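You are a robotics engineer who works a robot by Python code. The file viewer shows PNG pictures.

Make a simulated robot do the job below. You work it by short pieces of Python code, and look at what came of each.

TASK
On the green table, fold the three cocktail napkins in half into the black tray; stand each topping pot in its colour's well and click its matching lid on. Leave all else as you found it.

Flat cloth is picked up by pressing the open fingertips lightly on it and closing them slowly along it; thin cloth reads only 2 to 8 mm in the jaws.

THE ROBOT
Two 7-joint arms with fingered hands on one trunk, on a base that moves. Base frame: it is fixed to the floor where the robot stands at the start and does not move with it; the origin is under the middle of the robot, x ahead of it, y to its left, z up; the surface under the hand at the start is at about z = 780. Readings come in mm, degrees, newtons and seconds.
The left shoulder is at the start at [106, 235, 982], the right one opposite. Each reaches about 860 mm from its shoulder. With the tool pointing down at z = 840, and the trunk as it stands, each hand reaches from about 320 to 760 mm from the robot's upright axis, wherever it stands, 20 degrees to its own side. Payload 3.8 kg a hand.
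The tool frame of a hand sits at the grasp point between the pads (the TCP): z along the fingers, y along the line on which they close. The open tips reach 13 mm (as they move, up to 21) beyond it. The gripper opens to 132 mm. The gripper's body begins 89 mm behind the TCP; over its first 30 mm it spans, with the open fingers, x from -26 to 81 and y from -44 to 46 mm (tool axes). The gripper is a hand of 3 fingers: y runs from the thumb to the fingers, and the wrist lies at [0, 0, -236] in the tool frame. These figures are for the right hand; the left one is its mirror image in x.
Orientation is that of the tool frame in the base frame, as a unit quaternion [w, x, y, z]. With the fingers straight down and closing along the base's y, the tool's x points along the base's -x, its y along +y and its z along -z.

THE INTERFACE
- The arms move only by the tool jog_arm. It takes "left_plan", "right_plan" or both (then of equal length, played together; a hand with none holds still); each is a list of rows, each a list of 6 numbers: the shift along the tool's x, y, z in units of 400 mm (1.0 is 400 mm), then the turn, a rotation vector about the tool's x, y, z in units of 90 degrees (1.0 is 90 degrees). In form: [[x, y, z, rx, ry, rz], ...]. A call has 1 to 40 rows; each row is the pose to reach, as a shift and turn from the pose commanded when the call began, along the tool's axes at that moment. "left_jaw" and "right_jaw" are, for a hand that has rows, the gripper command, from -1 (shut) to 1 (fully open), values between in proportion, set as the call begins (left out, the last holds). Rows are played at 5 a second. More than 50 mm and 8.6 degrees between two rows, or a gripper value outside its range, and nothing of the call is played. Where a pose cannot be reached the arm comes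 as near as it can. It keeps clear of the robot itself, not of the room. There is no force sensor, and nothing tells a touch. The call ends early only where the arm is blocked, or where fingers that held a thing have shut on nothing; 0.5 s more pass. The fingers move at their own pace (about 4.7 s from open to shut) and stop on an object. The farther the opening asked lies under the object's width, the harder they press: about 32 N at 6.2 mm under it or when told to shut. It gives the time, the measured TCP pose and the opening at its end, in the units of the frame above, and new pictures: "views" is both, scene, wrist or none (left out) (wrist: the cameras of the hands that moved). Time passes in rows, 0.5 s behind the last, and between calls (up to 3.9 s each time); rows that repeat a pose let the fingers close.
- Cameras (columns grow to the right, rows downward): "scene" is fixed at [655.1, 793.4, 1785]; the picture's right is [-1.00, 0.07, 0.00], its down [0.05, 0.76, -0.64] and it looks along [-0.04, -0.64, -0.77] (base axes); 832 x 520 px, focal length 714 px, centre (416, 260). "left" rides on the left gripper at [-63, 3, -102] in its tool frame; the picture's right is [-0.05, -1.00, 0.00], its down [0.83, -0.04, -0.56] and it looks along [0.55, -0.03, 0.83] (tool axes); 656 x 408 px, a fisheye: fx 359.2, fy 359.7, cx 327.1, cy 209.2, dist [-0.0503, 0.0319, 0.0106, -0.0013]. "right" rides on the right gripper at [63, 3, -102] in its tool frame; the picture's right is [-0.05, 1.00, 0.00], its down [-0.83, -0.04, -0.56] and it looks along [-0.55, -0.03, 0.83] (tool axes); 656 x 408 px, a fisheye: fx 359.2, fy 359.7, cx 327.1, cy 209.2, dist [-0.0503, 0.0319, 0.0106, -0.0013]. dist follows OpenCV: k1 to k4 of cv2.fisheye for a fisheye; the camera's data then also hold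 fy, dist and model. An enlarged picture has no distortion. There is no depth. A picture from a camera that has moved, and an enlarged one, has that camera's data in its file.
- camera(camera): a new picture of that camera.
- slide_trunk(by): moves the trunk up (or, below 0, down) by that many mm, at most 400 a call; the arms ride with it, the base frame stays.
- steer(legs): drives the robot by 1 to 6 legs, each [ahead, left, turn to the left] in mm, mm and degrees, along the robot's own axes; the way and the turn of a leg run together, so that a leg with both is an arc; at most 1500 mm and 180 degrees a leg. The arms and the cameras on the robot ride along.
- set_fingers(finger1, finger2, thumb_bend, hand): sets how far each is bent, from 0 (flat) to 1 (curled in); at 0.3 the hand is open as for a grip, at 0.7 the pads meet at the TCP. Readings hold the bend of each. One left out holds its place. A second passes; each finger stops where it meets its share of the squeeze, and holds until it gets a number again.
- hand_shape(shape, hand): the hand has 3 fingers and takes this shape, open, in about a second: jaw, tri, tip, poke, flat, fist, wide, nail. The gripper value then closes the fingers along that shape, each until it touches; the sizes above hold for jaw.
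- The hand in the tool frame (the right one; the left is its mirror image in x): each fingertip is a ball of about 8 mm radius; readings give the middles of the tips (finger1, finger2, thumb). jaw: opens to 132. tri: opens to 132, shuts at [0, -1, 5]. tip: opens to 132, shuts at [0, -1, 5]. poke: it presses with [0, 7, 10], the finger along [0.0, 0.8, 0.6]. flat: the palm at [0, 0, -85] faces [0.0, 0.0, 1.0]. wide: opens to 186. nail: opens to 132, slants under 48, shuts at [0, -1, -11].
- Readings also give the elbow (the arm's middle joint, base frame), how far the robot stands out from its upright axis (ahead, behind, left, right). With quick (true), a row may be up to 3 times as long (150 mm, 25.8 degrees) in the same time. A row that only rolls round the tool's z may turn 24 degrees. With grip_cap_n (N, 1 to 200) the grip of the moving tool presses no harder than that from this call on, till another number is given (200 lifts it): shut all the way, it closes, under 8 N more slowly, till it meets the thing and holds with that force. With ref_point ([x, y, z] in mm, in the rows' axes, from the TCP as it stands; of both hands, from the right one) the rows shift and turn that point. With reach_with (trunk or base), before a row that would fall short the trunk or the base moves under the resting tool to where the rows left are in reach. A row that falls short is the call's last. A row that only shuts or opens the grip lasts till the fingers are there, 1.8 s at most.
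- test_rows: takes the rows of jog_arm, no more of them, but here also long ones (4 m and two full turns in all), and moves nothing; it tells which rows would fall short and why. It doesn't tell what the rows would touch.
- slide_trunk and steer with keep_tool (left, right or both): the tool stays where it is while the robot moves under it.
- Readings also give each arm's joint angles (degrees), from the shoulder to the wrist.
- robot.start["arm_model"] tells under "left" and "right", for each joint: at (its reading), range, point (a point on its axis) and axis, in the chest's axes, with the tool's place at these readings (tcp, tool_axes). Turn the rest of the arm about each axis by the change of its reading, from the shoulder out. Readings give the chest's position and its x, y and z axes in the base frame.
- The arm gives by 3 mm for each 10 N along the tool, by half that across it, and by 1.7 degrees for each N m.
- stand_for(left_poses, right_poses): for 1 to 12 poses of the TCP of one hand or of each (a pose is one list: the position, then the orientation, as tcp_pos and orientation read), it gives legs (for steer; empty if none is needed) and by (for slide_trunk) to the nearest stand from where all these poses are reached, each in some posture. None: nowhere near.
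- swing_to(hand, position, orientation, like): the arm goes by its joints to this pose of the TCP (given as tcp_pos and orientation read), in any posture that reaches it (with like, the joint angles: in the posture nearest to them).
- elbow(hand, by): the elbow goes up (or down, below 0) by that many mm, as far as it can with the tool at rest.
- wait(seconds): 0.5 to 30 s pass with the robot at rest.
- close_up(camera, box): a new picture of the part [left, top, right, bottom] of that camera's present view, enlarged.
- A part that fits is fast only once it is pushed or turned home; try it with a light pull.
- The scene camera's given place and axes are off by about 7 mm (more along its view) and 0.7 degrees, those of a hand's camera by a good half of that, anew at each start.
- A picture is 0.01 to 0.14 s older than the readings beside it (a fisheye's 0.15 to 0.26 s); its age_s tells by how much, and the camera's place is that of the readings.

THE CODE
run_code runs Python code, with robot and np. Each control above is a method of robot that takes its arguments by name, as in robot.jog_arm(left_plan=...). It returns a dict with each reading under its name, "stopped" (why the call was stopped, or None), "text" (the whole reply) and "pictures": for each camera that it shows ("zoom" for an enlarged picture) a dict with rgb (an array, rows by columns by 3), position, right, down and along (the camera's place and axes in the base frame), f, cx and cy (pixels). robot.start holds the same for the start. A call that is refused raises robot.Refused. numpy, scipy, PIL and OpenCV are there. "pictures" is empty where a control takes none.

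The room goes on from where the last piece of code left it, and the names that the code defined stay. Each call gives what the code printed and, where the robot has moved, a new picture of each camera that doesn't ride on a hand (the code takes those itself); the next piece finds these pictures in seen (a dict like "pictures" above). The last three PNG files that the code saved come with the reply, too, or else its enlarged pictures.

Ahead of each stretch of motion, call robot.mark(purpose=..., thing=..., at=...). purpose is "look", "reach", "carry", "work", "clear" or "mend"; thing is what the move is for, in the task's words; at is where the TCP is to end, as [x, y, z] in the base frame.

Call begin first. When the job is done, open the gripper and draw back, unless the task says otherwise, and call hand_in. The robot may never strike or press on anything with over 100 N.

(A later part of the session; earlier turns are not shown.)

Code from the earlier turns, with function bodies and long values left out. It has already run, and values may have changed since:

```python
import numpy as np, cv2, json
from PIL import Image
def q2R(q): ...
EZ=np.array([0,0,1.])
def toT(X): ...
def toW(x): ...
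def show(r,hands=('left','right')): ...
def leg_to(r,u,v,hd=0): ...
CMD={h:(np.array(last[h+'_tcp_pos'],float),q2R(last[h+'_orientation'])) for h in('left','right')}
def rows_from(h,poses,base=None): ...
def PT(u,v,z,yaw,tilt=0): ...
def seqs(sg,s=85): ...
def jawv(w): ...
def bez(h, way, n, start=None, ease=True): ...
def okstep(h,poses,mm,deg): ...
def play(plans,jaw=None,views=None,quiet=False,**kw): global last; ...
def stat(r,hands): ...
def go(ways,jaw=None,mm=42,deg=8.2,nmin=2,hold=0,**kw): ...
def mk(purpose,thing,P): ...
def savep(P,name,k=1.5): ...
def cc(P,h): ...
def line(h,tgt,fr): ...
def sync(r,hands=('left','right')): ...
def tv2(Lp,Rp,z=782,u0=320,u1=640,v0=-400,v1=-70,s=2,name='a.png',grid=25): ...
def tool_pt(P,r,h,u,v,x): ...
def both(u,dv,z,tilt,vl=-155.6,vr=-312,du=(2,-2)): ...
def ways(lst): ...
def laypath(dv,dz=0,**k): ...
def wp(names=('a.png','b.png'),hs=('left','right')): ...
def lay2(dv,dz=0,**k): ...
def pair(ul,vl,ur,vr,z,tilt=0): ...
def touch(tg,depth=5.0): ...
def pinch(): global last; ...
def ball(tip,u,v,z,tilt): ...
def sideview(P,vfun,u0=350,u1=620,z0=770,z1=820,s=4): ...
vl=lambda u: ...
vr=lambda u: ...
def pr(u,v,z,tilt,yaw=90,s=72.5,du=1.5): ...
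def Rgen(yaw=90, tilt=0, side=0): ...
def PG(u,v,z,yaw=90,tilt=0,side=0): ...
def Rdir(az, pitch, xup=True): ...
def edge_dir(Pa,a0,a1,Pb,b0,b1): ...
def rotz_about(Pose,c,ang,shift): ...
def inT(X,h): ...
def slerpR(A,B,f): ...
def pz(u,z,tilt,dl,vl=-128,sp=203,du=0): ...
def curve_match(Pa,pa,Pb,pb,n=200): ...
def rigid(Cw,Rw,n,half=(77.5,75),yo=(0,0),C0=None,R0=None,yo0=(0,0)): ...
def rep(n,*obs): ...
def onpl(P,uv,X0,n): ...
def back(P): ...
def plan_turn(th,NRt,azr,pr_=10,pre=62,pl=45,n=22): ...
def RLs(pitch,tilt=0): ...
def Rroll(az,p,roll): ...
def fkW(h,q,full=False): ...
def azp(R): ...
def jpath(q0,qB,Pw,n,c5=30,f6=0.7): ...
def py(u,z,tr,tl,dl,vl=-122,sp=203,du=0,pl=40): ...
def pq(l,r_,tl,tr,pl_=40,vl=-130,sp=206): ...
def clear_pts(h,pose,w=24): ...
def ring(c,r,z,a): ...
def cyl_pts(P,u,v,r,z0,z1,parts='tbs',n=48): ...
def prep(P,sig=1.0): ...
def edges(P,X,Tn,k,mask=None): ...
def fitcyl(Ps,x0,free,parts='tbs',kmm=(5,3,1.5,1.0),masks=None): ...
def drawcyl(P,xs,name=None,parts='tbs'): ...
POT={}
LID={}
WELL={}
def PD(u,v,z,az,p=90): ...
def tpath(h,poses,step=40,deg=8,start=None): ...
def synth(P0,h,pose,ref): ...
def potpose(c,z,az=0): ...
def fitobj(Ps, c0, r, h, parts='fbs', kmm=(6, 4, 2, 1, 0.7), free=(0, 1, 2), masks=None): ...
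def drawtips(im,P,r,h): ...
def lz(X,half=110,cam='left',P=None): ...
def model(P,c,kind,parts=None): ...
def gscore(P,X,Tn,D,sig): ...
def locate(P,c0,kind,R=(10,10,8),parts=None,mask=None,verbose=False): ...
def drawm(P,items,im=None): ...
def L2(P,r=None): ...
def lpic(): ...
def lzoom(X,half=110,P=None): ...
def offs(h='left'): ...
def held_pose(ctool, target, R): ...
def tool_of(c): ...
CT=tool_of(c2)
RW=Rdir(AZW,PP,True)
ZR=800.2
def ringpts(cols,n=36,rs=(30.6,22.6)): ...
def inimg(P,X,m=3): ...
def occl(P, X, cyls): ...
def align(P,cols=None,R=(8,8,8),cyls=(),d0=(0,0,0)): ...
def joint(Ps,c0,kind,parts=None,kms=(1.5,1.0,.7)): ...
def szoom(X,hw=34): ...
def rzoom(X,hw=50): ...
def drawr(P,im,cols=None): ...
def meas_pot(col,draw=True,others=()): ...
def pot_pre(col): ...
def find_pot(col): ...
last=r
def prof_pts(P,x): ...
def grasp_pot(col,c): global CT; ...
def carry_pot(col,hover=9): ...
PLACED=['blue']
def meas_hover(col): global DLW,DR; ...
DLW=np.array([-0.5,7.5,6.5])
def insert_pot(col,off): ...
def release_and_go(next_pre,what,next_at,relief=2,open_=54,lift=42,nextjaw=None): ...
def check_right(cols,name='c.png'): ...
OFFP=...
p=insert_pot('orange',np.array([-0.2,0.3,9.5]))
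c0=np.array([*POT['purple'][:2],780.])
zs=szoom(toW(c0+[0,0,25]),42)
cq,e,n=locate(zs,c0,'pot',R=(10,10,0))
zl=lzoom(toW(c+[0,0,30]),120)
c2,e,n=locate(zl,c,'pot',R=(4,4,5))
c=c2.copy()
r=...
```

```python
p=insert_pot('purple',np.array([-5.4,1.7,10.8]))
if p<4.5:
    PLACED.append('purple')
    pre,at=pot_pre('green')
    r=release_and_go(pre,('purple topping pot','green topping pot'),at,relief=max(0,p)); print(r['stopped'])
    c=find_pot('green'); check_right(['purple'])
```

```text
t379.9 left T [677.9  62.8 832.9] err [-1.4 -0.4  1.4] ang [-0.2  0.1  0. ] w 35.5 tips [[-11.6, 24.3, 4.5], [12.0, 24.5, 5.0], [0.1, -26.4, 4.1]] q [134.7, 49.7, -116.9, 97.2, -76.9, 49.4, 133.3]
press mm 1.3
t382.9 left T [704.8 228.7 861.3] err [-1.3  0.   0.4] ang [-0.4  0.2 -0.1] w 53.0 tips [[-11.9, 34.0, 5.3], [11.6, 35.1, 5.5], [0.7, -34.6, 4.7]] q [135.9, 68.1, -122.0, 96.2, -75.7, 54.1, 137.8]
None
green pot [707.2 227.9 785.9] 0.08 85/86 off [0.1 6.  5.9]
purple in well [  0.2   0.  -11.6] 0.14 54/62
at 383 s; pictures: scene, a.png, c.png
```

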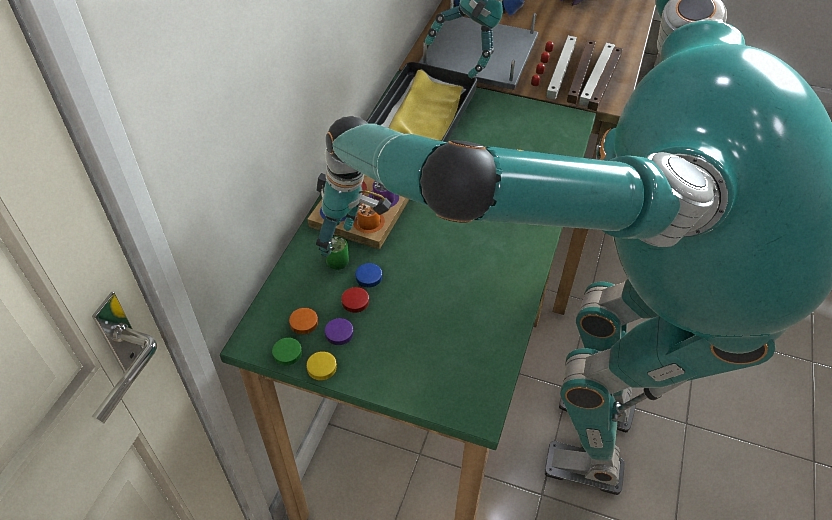

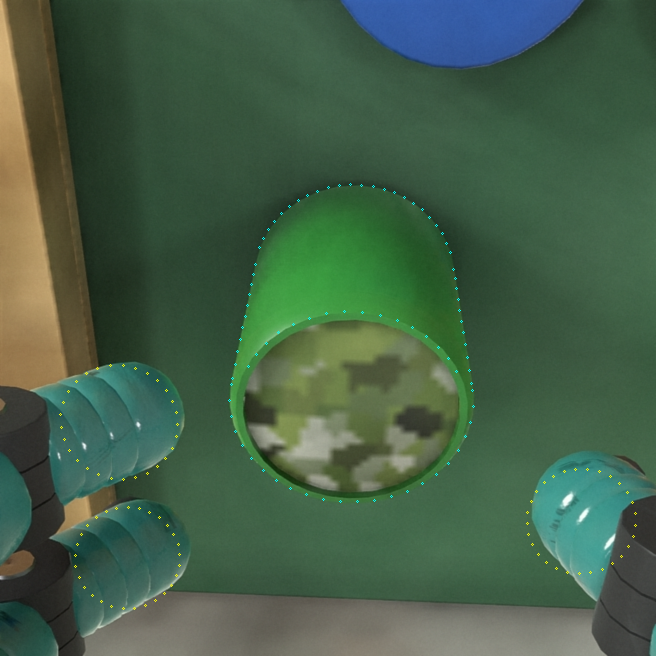

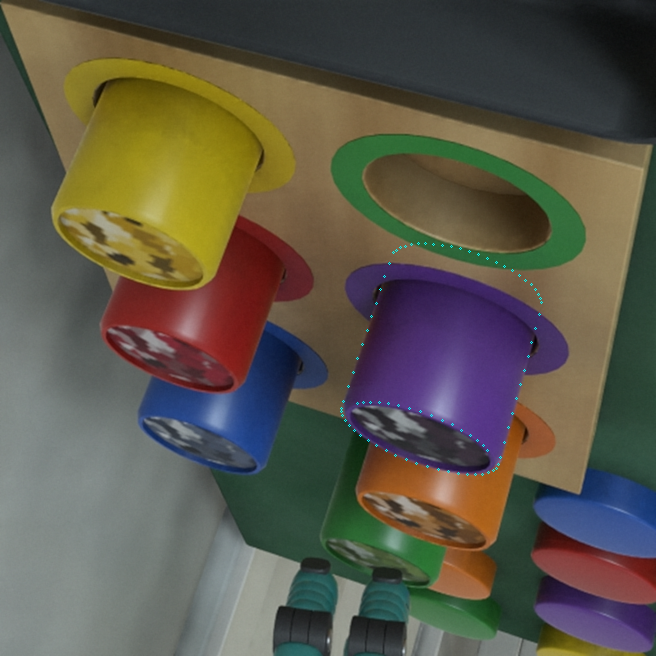

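```python
r=grasp_pot('green',c)
if r and 30<r['left_grip_width']<42:
    r=carry_pot('green'); print(r['stopped']); off=meas_hover('green'); print(off)
```

```text
t385.9 left T [705.8 229.  825.1] err [-1.7  0.3  0.2] ang [-0.4  0.2 -0.1] w 35.0 tips [[-11.6, 25.7, 5.0], [11.8, 24.8, 5.3], [-0.3, -25.8, 3.7]] q [133.5, 65.8, -124.6, 95.7, -77.3, 49.2, 139.3]
held [ 0.4  0.5 -0.6] 0.07 82/86 CT [-6.3  0.3 39.3]
t389.0 left T [671.9  -7.8 854.8] err [-2.2 -0.4  0.2] ang [-0.1  0.3  0.1] w 35.0 tips [[-11.6, 25.7, 5.0], [11.8, 24.8, 5.3], [-0.3, -25.8, 3.7]] q [136.6, 40.6, -113.1, 91.6, -73.3, 53.2, 137.2]
None
in hand [-1.1  0.2  1.8] 0.08 rack [-1.   8.7  6.6] [-0.1  8.9  5.9] 0.07 LEFT [-1.9 -1.2 10.7]
scene rack [-0.2  0.1  0. ] 0.07 SCENE [-1.7 -0.9 10.7] 0.14 71/86 | right rack [2.8 7.4 4.6] 0.1 RIGHT [-1.7 -1.2  7.9] 0.14 40/62
[-1.9 -1.2 10.7]
at 389 s; pictures: scene, a.png, b.png, c.png
```

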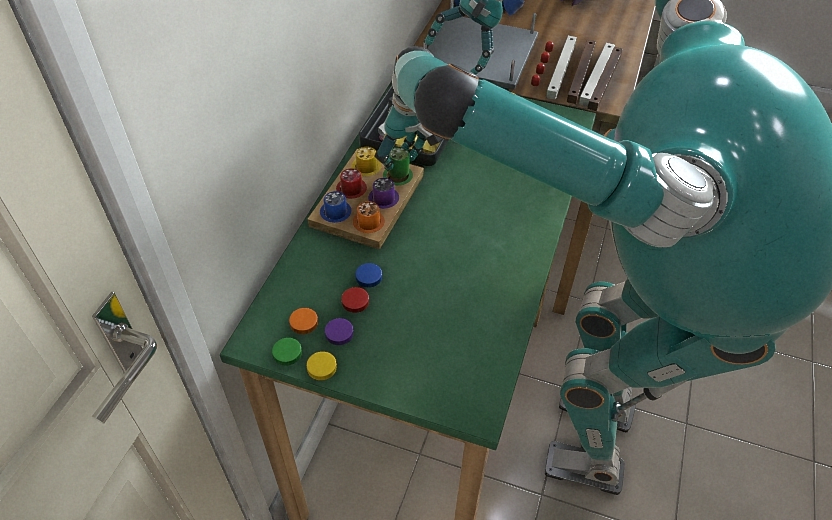

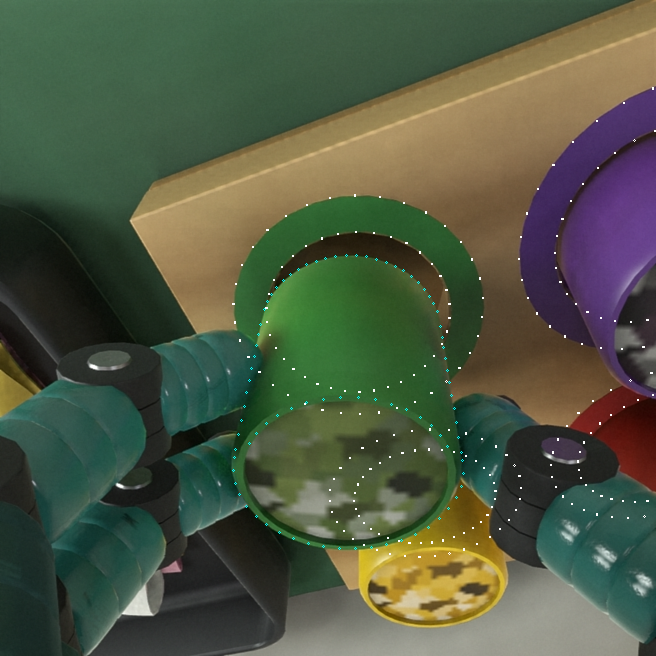

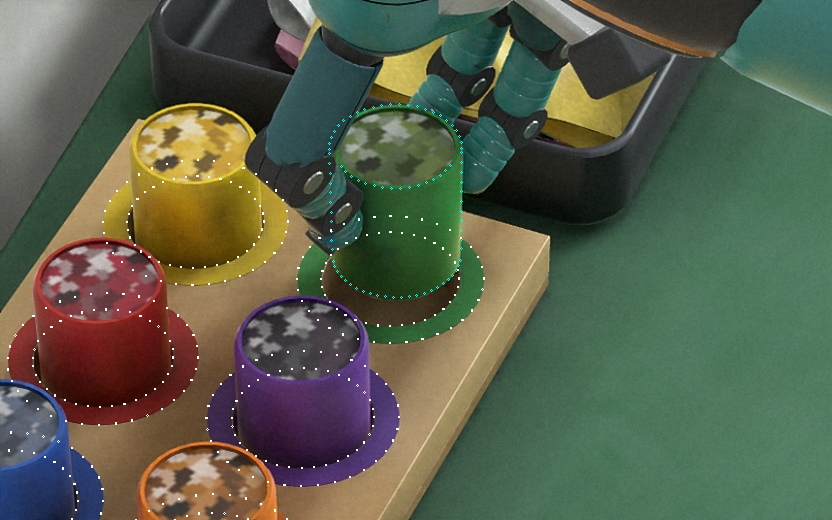

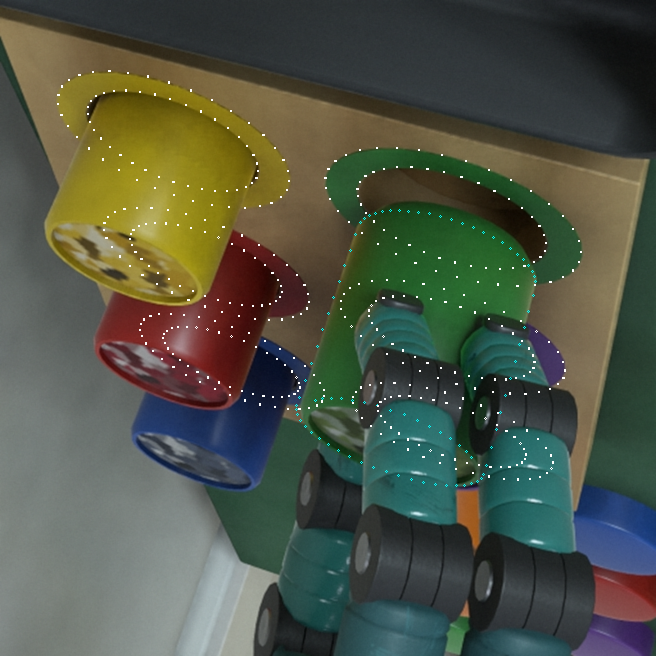

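```python
RL=Rdir(-45,90,True)
print(np.round(toT(RW.T),2),'\n',np.round(toT(RL.T),2))
ZT=785.
def lidpose(c,z,R=None):
    R=RL if R is None else R
    return (toW([c[0],c[1],z])-R[:,1]*0.6,R)   # z = TCP height
ORD=['blue','red','purple','yellow','orange','green']
ps=[]
for k in ORD[:3]:
    ps+=[lidpose(LID[k][:2]+OFFP[:2],ZT+13),lidpose(WELL[k][:2]+DLW[:2],880),lidpose(WELL[k][:2]+DLW[:2],840)]
print(robot.test_rows(left_plan=rows_from('left',ps))['text'])
ps=[]
for k in ORD[3:]:
    ps+=[lidpose(LID[k][:2]+OFFP[:2],ZT+13),lidpose(WELL[k][:2]+DLW[:2],880),lidpose(WELL[k][:2]+DLW[:2],840)]
print(robot.test_rows(left_plan=rows_from('left',ps))['text'])
```

```text
[[ 0.9 -0.4  0.2]
 [-0.4 -0.9  0. ]
 [ 0.2 -0.1 -1. ]] 
 [[ 0.7 -0.7  0. ]
 [-0.7 -0.7  0. ]
 [ 0.  -0.  -1. ]]
every row is in reach
left fingertips at the last pose, as now bent (base frame): [[620.0, -202.0, 835.0], [630.0, -224.0, 835.0], [671.0, -194.0, 836.0]]
every row is in reach
left fingertips at the last pose, as now bent (base frame): [[589.0, -265.0, 835.0], [599.0, -287.0, 835.0], [640.0, -257.0, 836.0]]
at 389 s; pictures: scene
```

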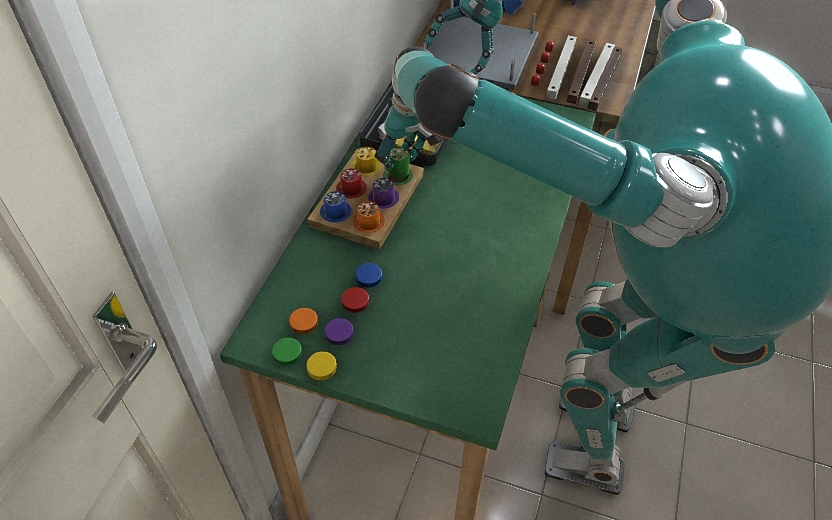

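```python
def lid_pre(col):
    c=LID[col][:2]+OFFP[:2];return lidpose(c,ZT+13+25),lidpose(c,ZT+13)[0]
def find_lid(col,name='a.png'):
    c0=np.array([*(LID[col][:2]+OFFP[:2]),ZT])
    zl=lzoom(toW(c0+[0,0,8]),120);c,e,n=locate(zl,c0,'lid',R=(8,8,6));c,e,n=locate(zl,c,'lid',R=(3,3,3));print(col,'lid',np.round(c,1),e,n,'off',np.round(c-[*LID[col][:2],780],1))
    drawtips(drawm(zl,[(c,'lid')]),zl,last,'left').save(name);return c
p=insert_pot('green',np.array([-1.8,-1.1,9.8]))
if p<4.5:
    PLACED.append('green')
    pre,at=lid_pre('blue')
    r=release_and_go(pre,('green topping pot','blue lid'),at,relief=max(0,p),nextjaw=62); print(r['stopped'])
    c=find_lid('blue'); check_right(['green'])
```

```text
t390.3 left T [674.2  -6.4 832.5] err [-1.7 -0.1  1.5] ang [-0.1  0.2  0.1] w 35.0 tips [[-11.6, 25.7, 5.0], [11.8, 24.8, 5.3], [-0.1, -26.5, 3.2]] q [134.5, 39.6, -114.0, 91.0, -75.2, 51.2, 138.0]
press mm 1.3
t394.3 left T [636.7 243.5 822.8] err [-1.5  0.1 -0.2] ang [-0.1  0.1 -0.2] w 61.4 tips [[-11.5, 39.2, 5.1], [11.8, 38.8, 4.9], [-0.4, -39.9, 3.8]] q [129.6, 72.0, -117.7, 101.0, -73.0, 61.5, 91.1]
None
blue lid [638.1 241.5 781.5] 0.04 78/78 off [0.4 4.5 1.5]
green in well [ -0.5   0.  -10.3] 0.18 50/62
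at 394 s; pictures: scene, a.png, c.png
```

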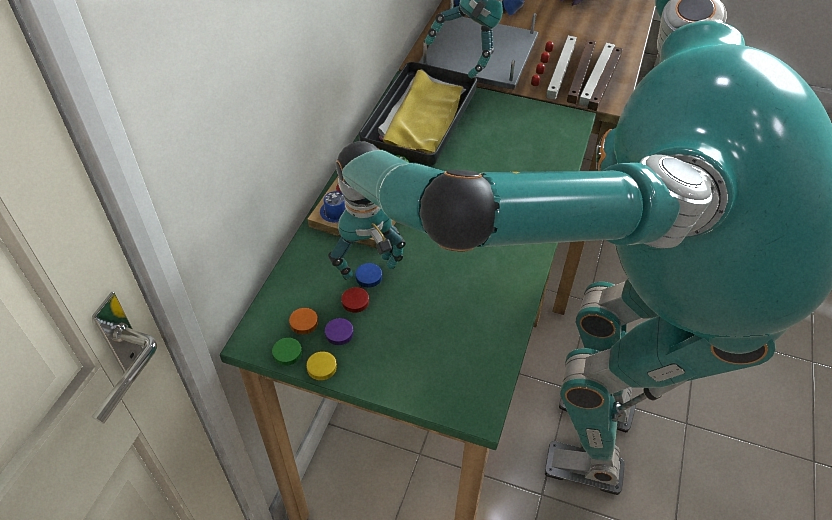

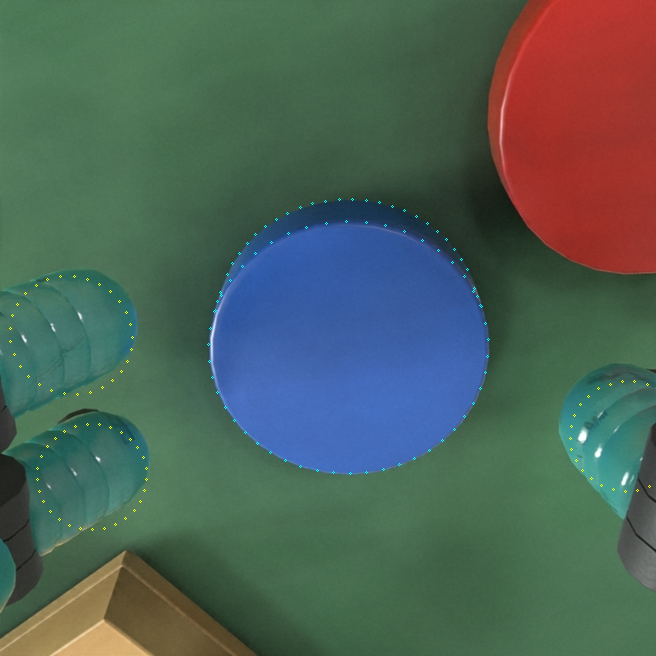

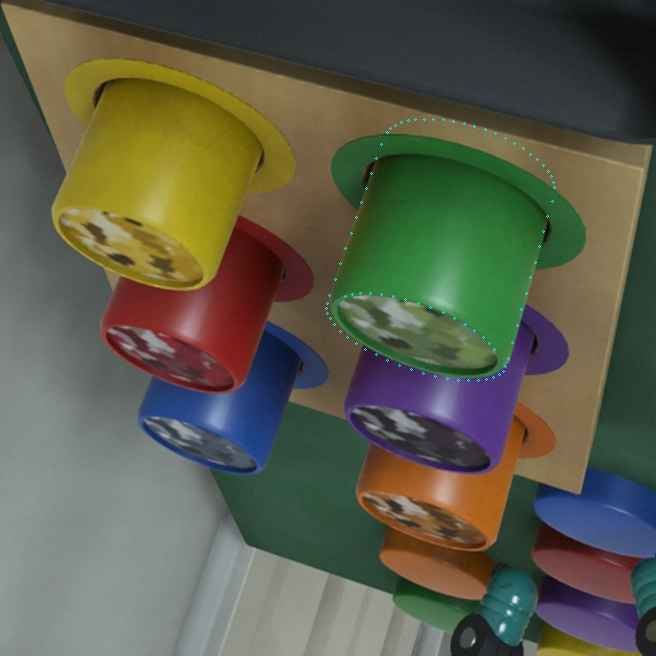

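```python
def down_lid(col,c,z):
    g=lidpose(c,z);g=(g[0]-offs(),g[1]);e0=offs()[2]
    mk('reach',col+' lid',g[0])
    r=play({'left':bez('left',[(g[0]+EZ*14,g[1]),g],5)})
    if r['stopped']: sync(r,['left'])
    print('touch mm',round(offs()[2]-e0,1));return offs()[2]-e0
t=down_lid('blue',c,795.0)
zl=lzoom(toW(c+[0,0,8]),130);c2,e,n=locate(zl,c,'lid',R=(3,3,3));print(np.round(c2,1),e,n,np.round(tool_of(c2),1))
drawtips(drawm(zl,[(c2,'lid')]),zl,last,'left').save('a.png')
zr=rzoom(toW(c+[4,8,10]),22);Image.fromarray(zr['rgb']).save('c.png')
zs=szoom(toW(c+[0,-5,10]),26);Image.fromarray(zs['rgb']).save('b.png')
```

```text
t395.6 left T [637.8 241.5 799.1] err [-2.1 -0.4  3.9] ang [-0.3  0.2 -0.2] w 61.6 tips [[-11.5, 39.2, 5.1], [11.8, 38.8, 4.9], [-0.4, -39.9, 3.8]] q [127.9, 70.0, -119.5, 100.0, -73.6, 58.1, 91.3]
touch mm 4.1
[637.8 241.3 782.1] 0.04 78/78 [ 0.1  0.  17. ]
at 396 s; pictures: scene, a.png, c.png, b.png
```

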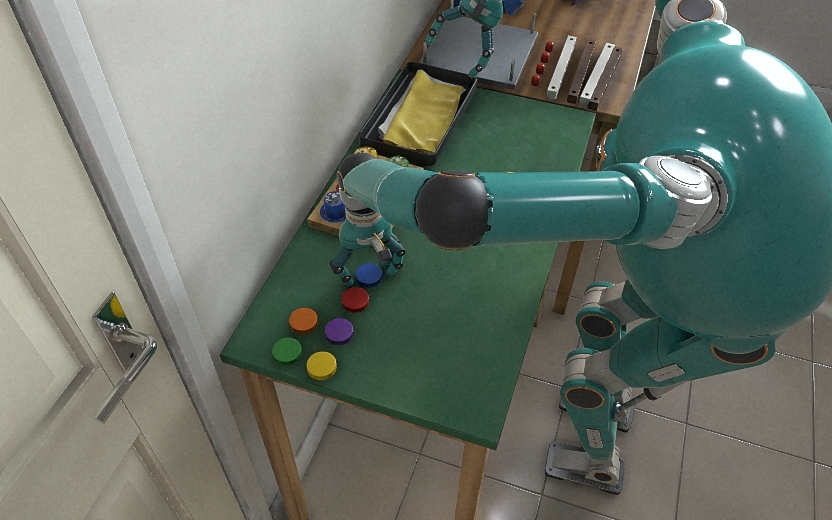

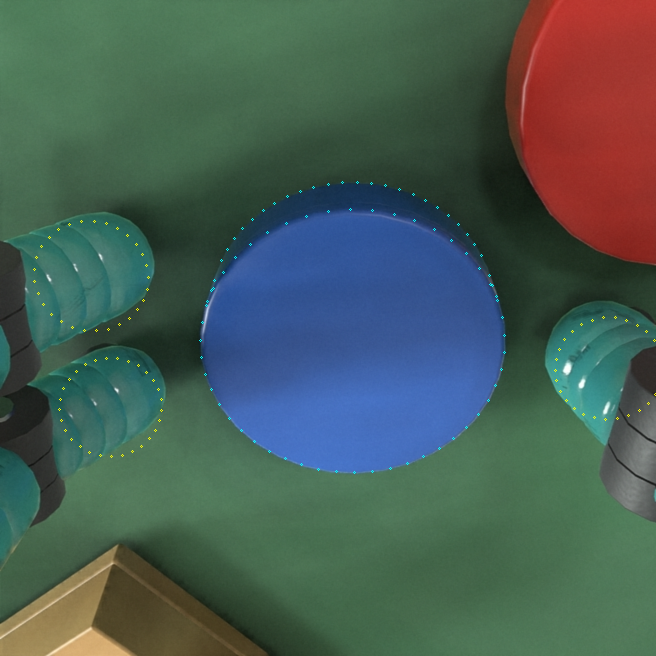

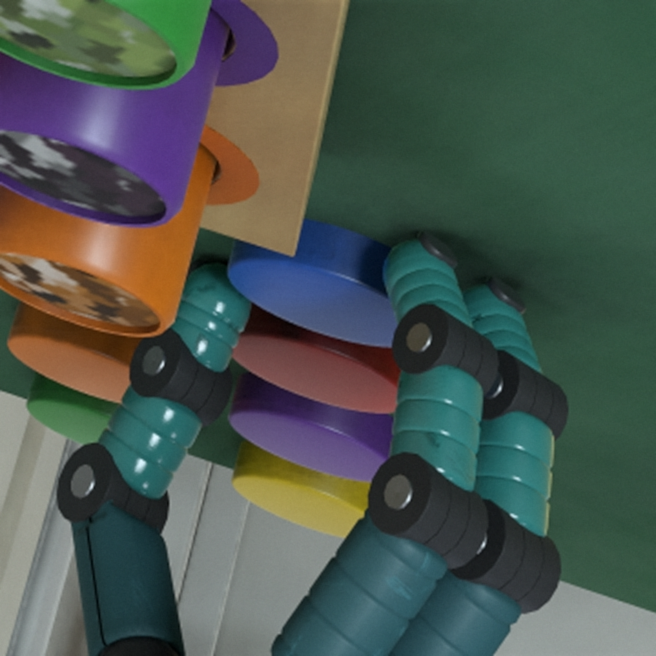

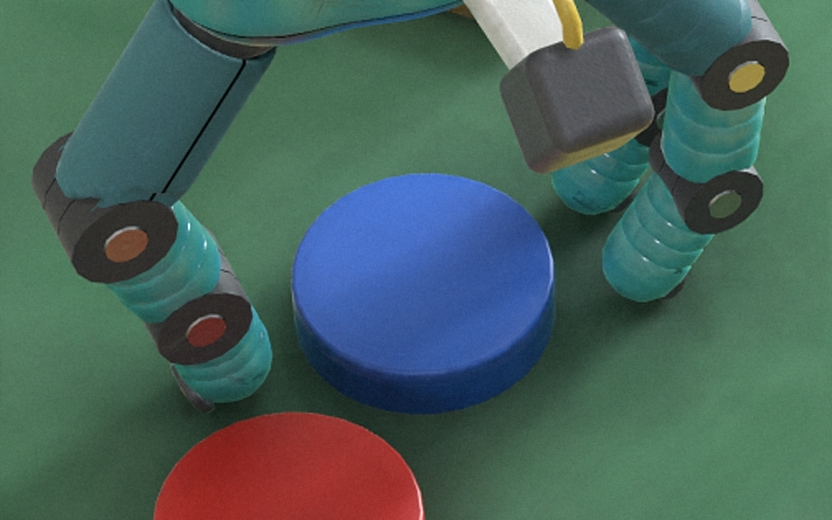

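```python
def close_lid(col,c,relief):
    global CT
    P0,R0=CMD['left']
    r=play({'left':[(P0+EZ*relief,R0)]*2},jaw={'left':0},grip_cap_n=200)
    if r['stopped']: sync(r,['left'])
    return r
def held_lid(name='a.png',ct=None):
    ct=np.array([0,0.3,17.]) if ct is None else ct
    cT=toT(np.array(last['left_tcp_pos'])+q2R(last['left_orientation'])@ct)
    zl=lzoom(toW(cT+[0,0,8]),130);c2,e,n=locate(zl,cT,'lid',R=(3,3,3));ct2=tool_of(c2);print('held lid',np.round(c2,1),e,n,'CT',np.round(ct2,1))
    drawtips(drawm(zl,[(c2,'lid')]),zl,last,'left').save(name);return ct2
r=close_lid('blue',c,3.9)
CT=held_lid()
zr=rzoom(toW(c+[4,8,10]),22);Image.fromarray(zr['rgb']).save('c.png')
zs=szoom(toW(c+[0,-5,10]),26);Image.fromarray(zs['rgb']).save('b.png')
```

```text
t396.5 left T [637.9 241.3 799.5] err [-2.  -0.6  0.4] ang [-0.1  0.1 -0.2] w 46.0 tips [[-11.6, 29.1, 4.5], [11.7, 31.9, 5.1], [-0.2, -31.9, 3.4]] q [128.1, 70.1, -119.5, 100.2, -73.7, 58.2, 91.6]
held lid [637.9 241.4 782.4] 0.05 78/78 CT [-0.1 -0.1 17.1]
at 396 s; pictures: scene, a.png, c.png, b.png
```

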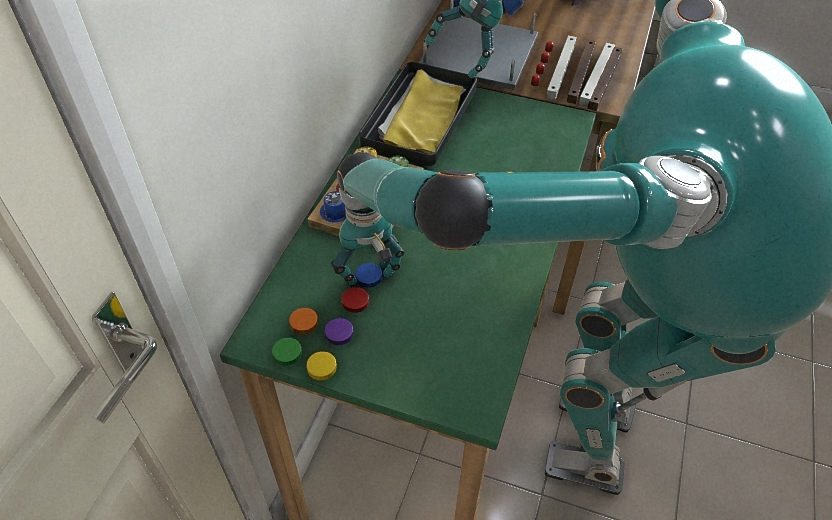

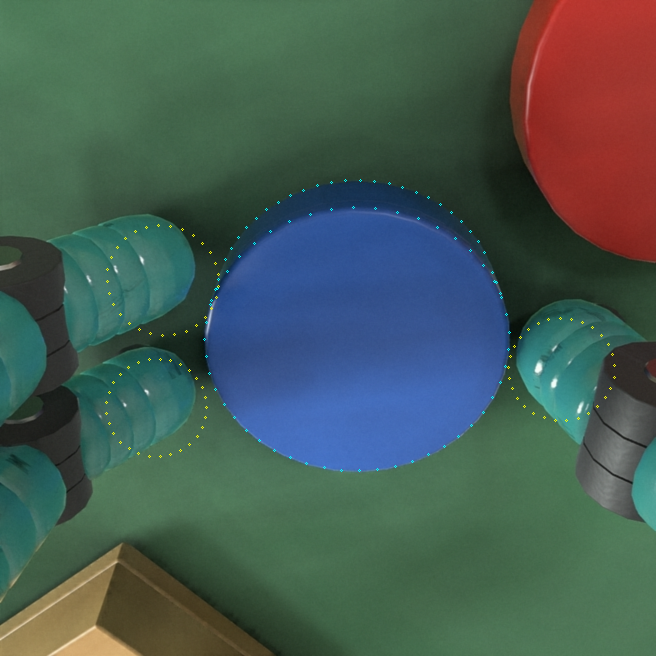

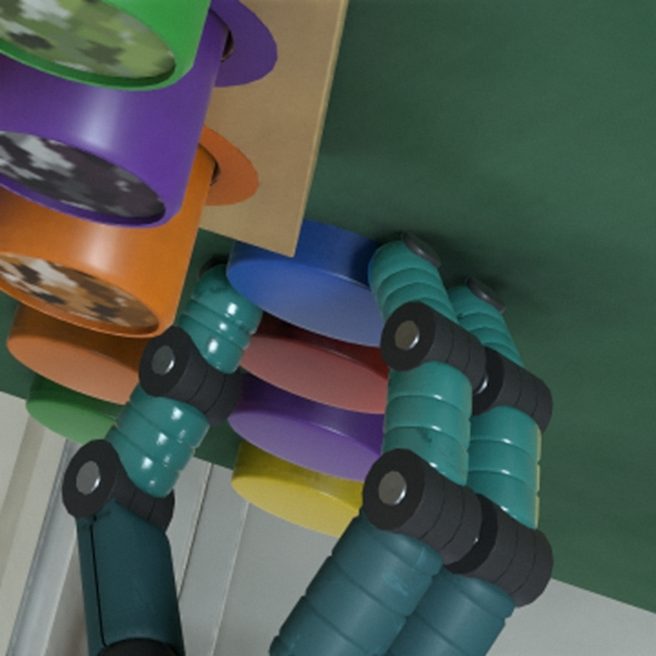

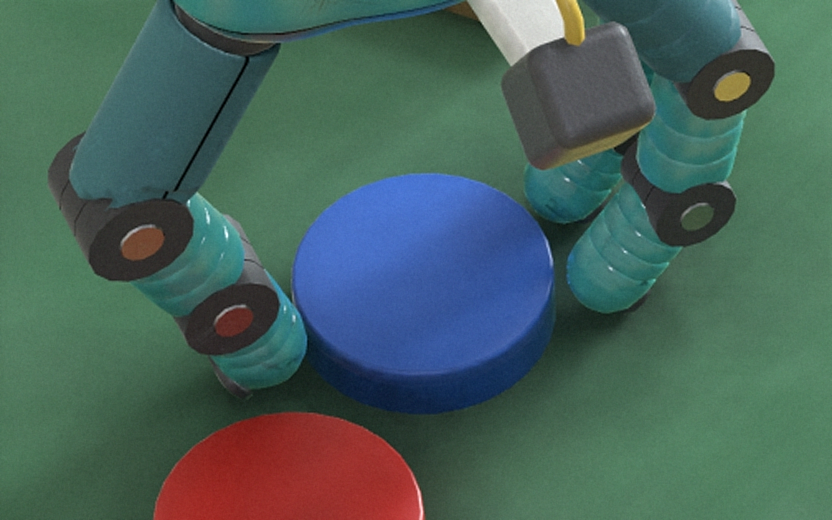

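```python
rr=robot.camera(camera='left');print(rr['text'][:600])
for k in ['left_tcp_pos','left_orientation','left_fingertips','left_grip_width']:
    if k in rr: last[k]=rr[k]
CT=held_lid()
zr=rzoom(toW(c+[4,8,10]),22);Image.fromarray(zr['rgb']).save('c.png')
zs=szoom(toW(c+[0,-5,10]),26);Image.fromarray(zs['rgb']).save('b.png')
```

```text
taken
held lid [637.9 241.4 782.4] 0.06 78/78 CT [-0.1 -0.1 17.1]
at 396 s; pictures: a.png, c.png, b.png
```

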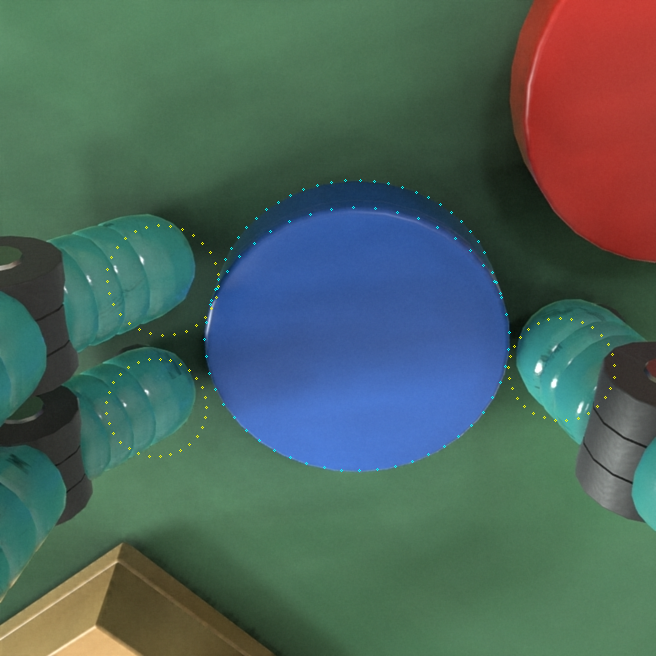

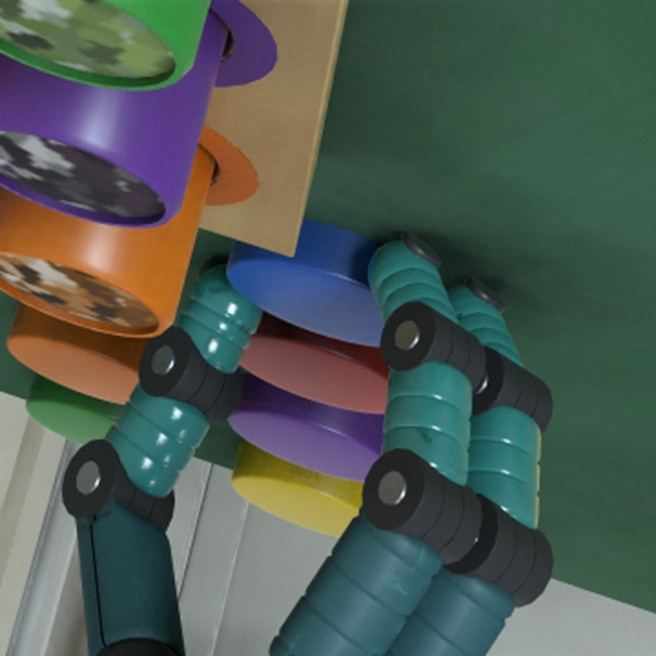

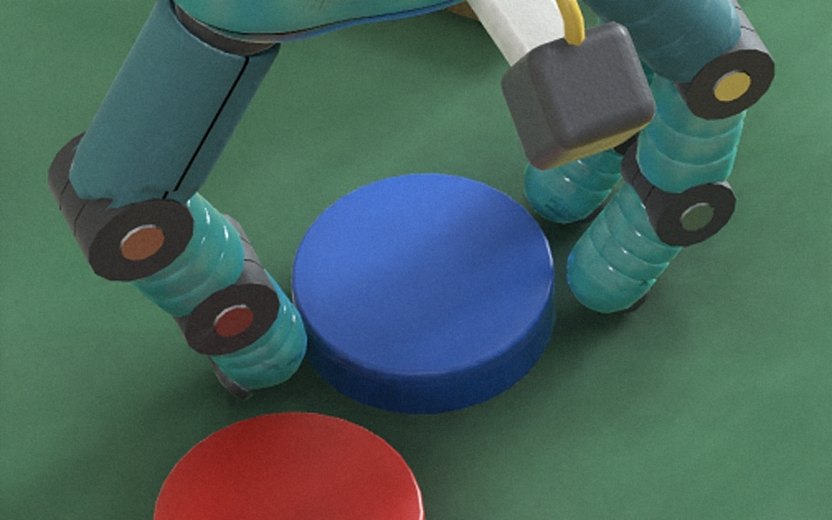

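```python
last=robot.wait(seconds=0.5);stat(last,['left'])
CT=held_lid()
zr=rzoom(toW(c+[4,8,10]),22);Image.fromarray(zr['rgb']).save('c.png')
zs=szoom(toW(c+[0,-5,10]),26);Image.fromarray(zs['rgb']).save('b.png')
```

```text
t397.0 left T [637.8 241.4 799.4] err [-2.2 -0.5  0.3] ang [-0.1  0.1 -0.2] w 41.3 tips [[-12.0, 28.1, 5.4], [12.3, 29.0, 5.2], [0.0, -28.1, 4.0]] q [128.1, 70.1, -119.6, 100.2, -73.8, 58.2, 91.7]
held lid [637.8 240.9 781.8] 0.05 77/78 CT [ 0.3  0.2 17.6]
at 397 s; pictures: scene, a.png, c.png, b.png
```

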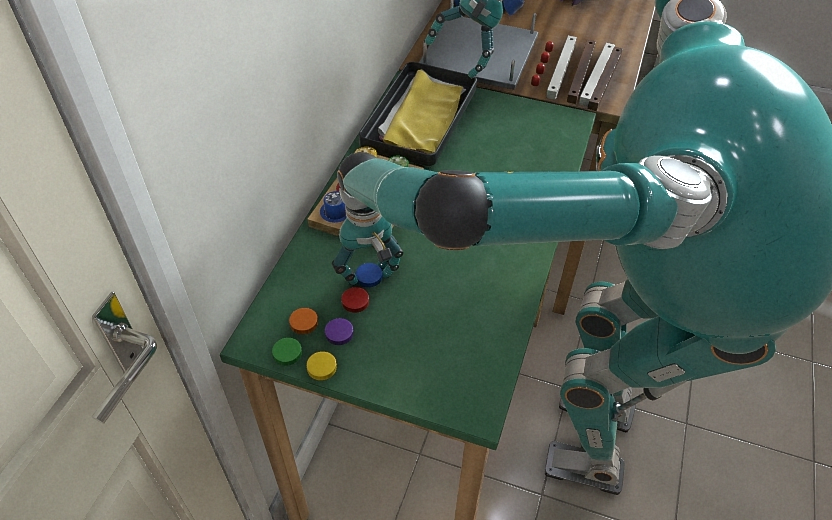

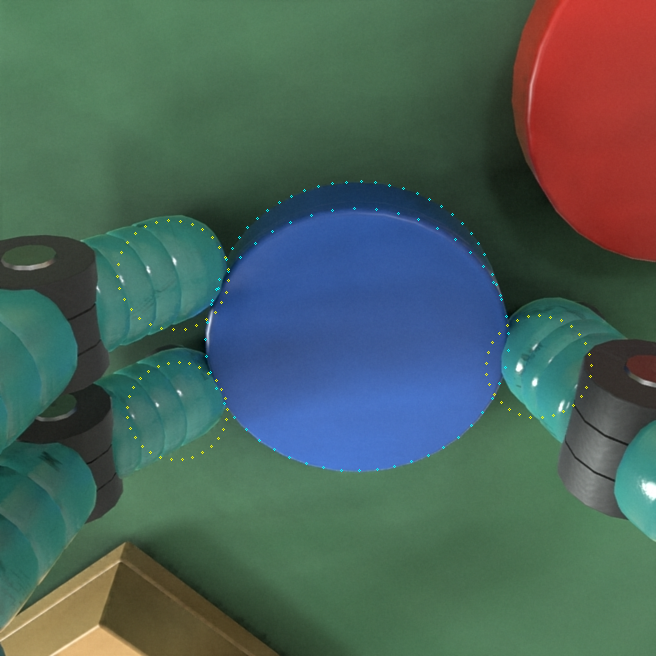

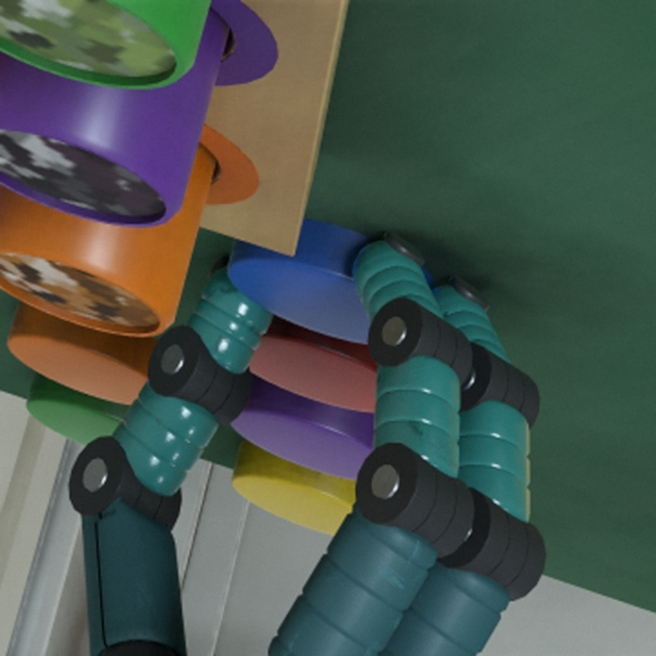

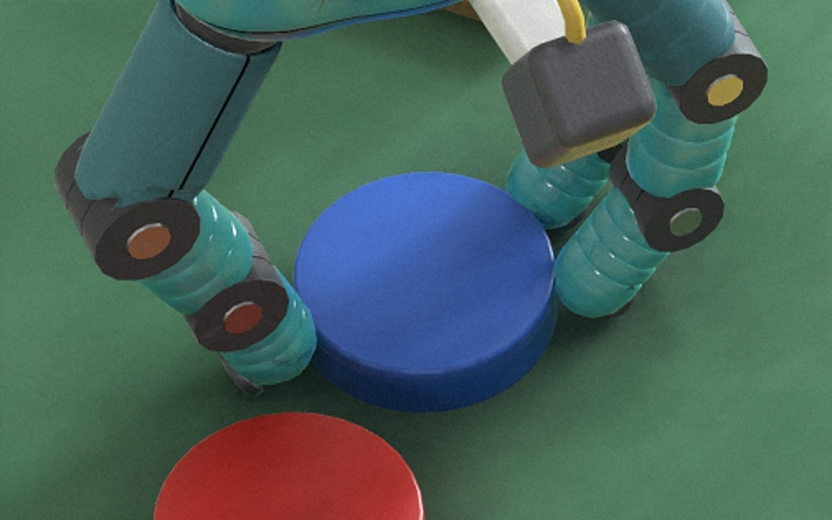

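```python
ZP=ZR+33.5
def carry_lid(col,hover=10,dxy=(0,0)):
    w=WELL[col];tg=np.array([w[0]+dxy[0],w[1]+dxy[1],ZP])+DLW
    c0=toT(CMD['left'][0]+CMD['left'][1]@CT);R0=CMD['left'][1];tg=tg-toT(offs());d=tg[:2]-c0[:2];L_=np.linalg.norm(d);d/=L_
    end=held_pose(CT,tg+[0,0,hover],RL);top=tg[2]+30
    way=[held_pose(CT,c0+[0,0,22],R0),held_pose(CT,[*(c0[:2]+d*min(45,L_*.25)),top-6],RL),held_pose(CT,[*(tg[:2]-d*min(25,L_*.2)),top],RL),end]
    mk('carry',col+' lid',end[0]-EZ*(hover+8))
    r=go({'left':way},mm=36,hold=2)
    if r['stopped']: sync(r,['left'])
    return r
r=carry_lid('blue');print(r['stopped'])
CT2=held_lid(ct=CT)
w=np.array([*WELL['blue'][:2],ZP])
Image.fromarray(szoom(toW(w),36)['rgb']).save('b.png')
Image.fromarray(rzoom(toW(w),30)['rgb']).save('c.png')
```

```text
t399.3 left T [751.9 129.  866.7] err [-2.4 -0.8 -0.2] ang [-0.1  0.1 -0.2] w 40.8 tips [[-12.0, 26.5, 5.2], [12.3, 29.0, 5.2], [-0.1, -26.7, 2.7]] q [127.8, 44.9, -110.0, 63.0, -60.8, 73.5, 81.8]
None
held lid [751.7 127.3 849.5] 0.1 67/78 CT [ 1.1  1.3 17.2]
at 399 s; pictures: scene, a.png, b.png, c.png
```

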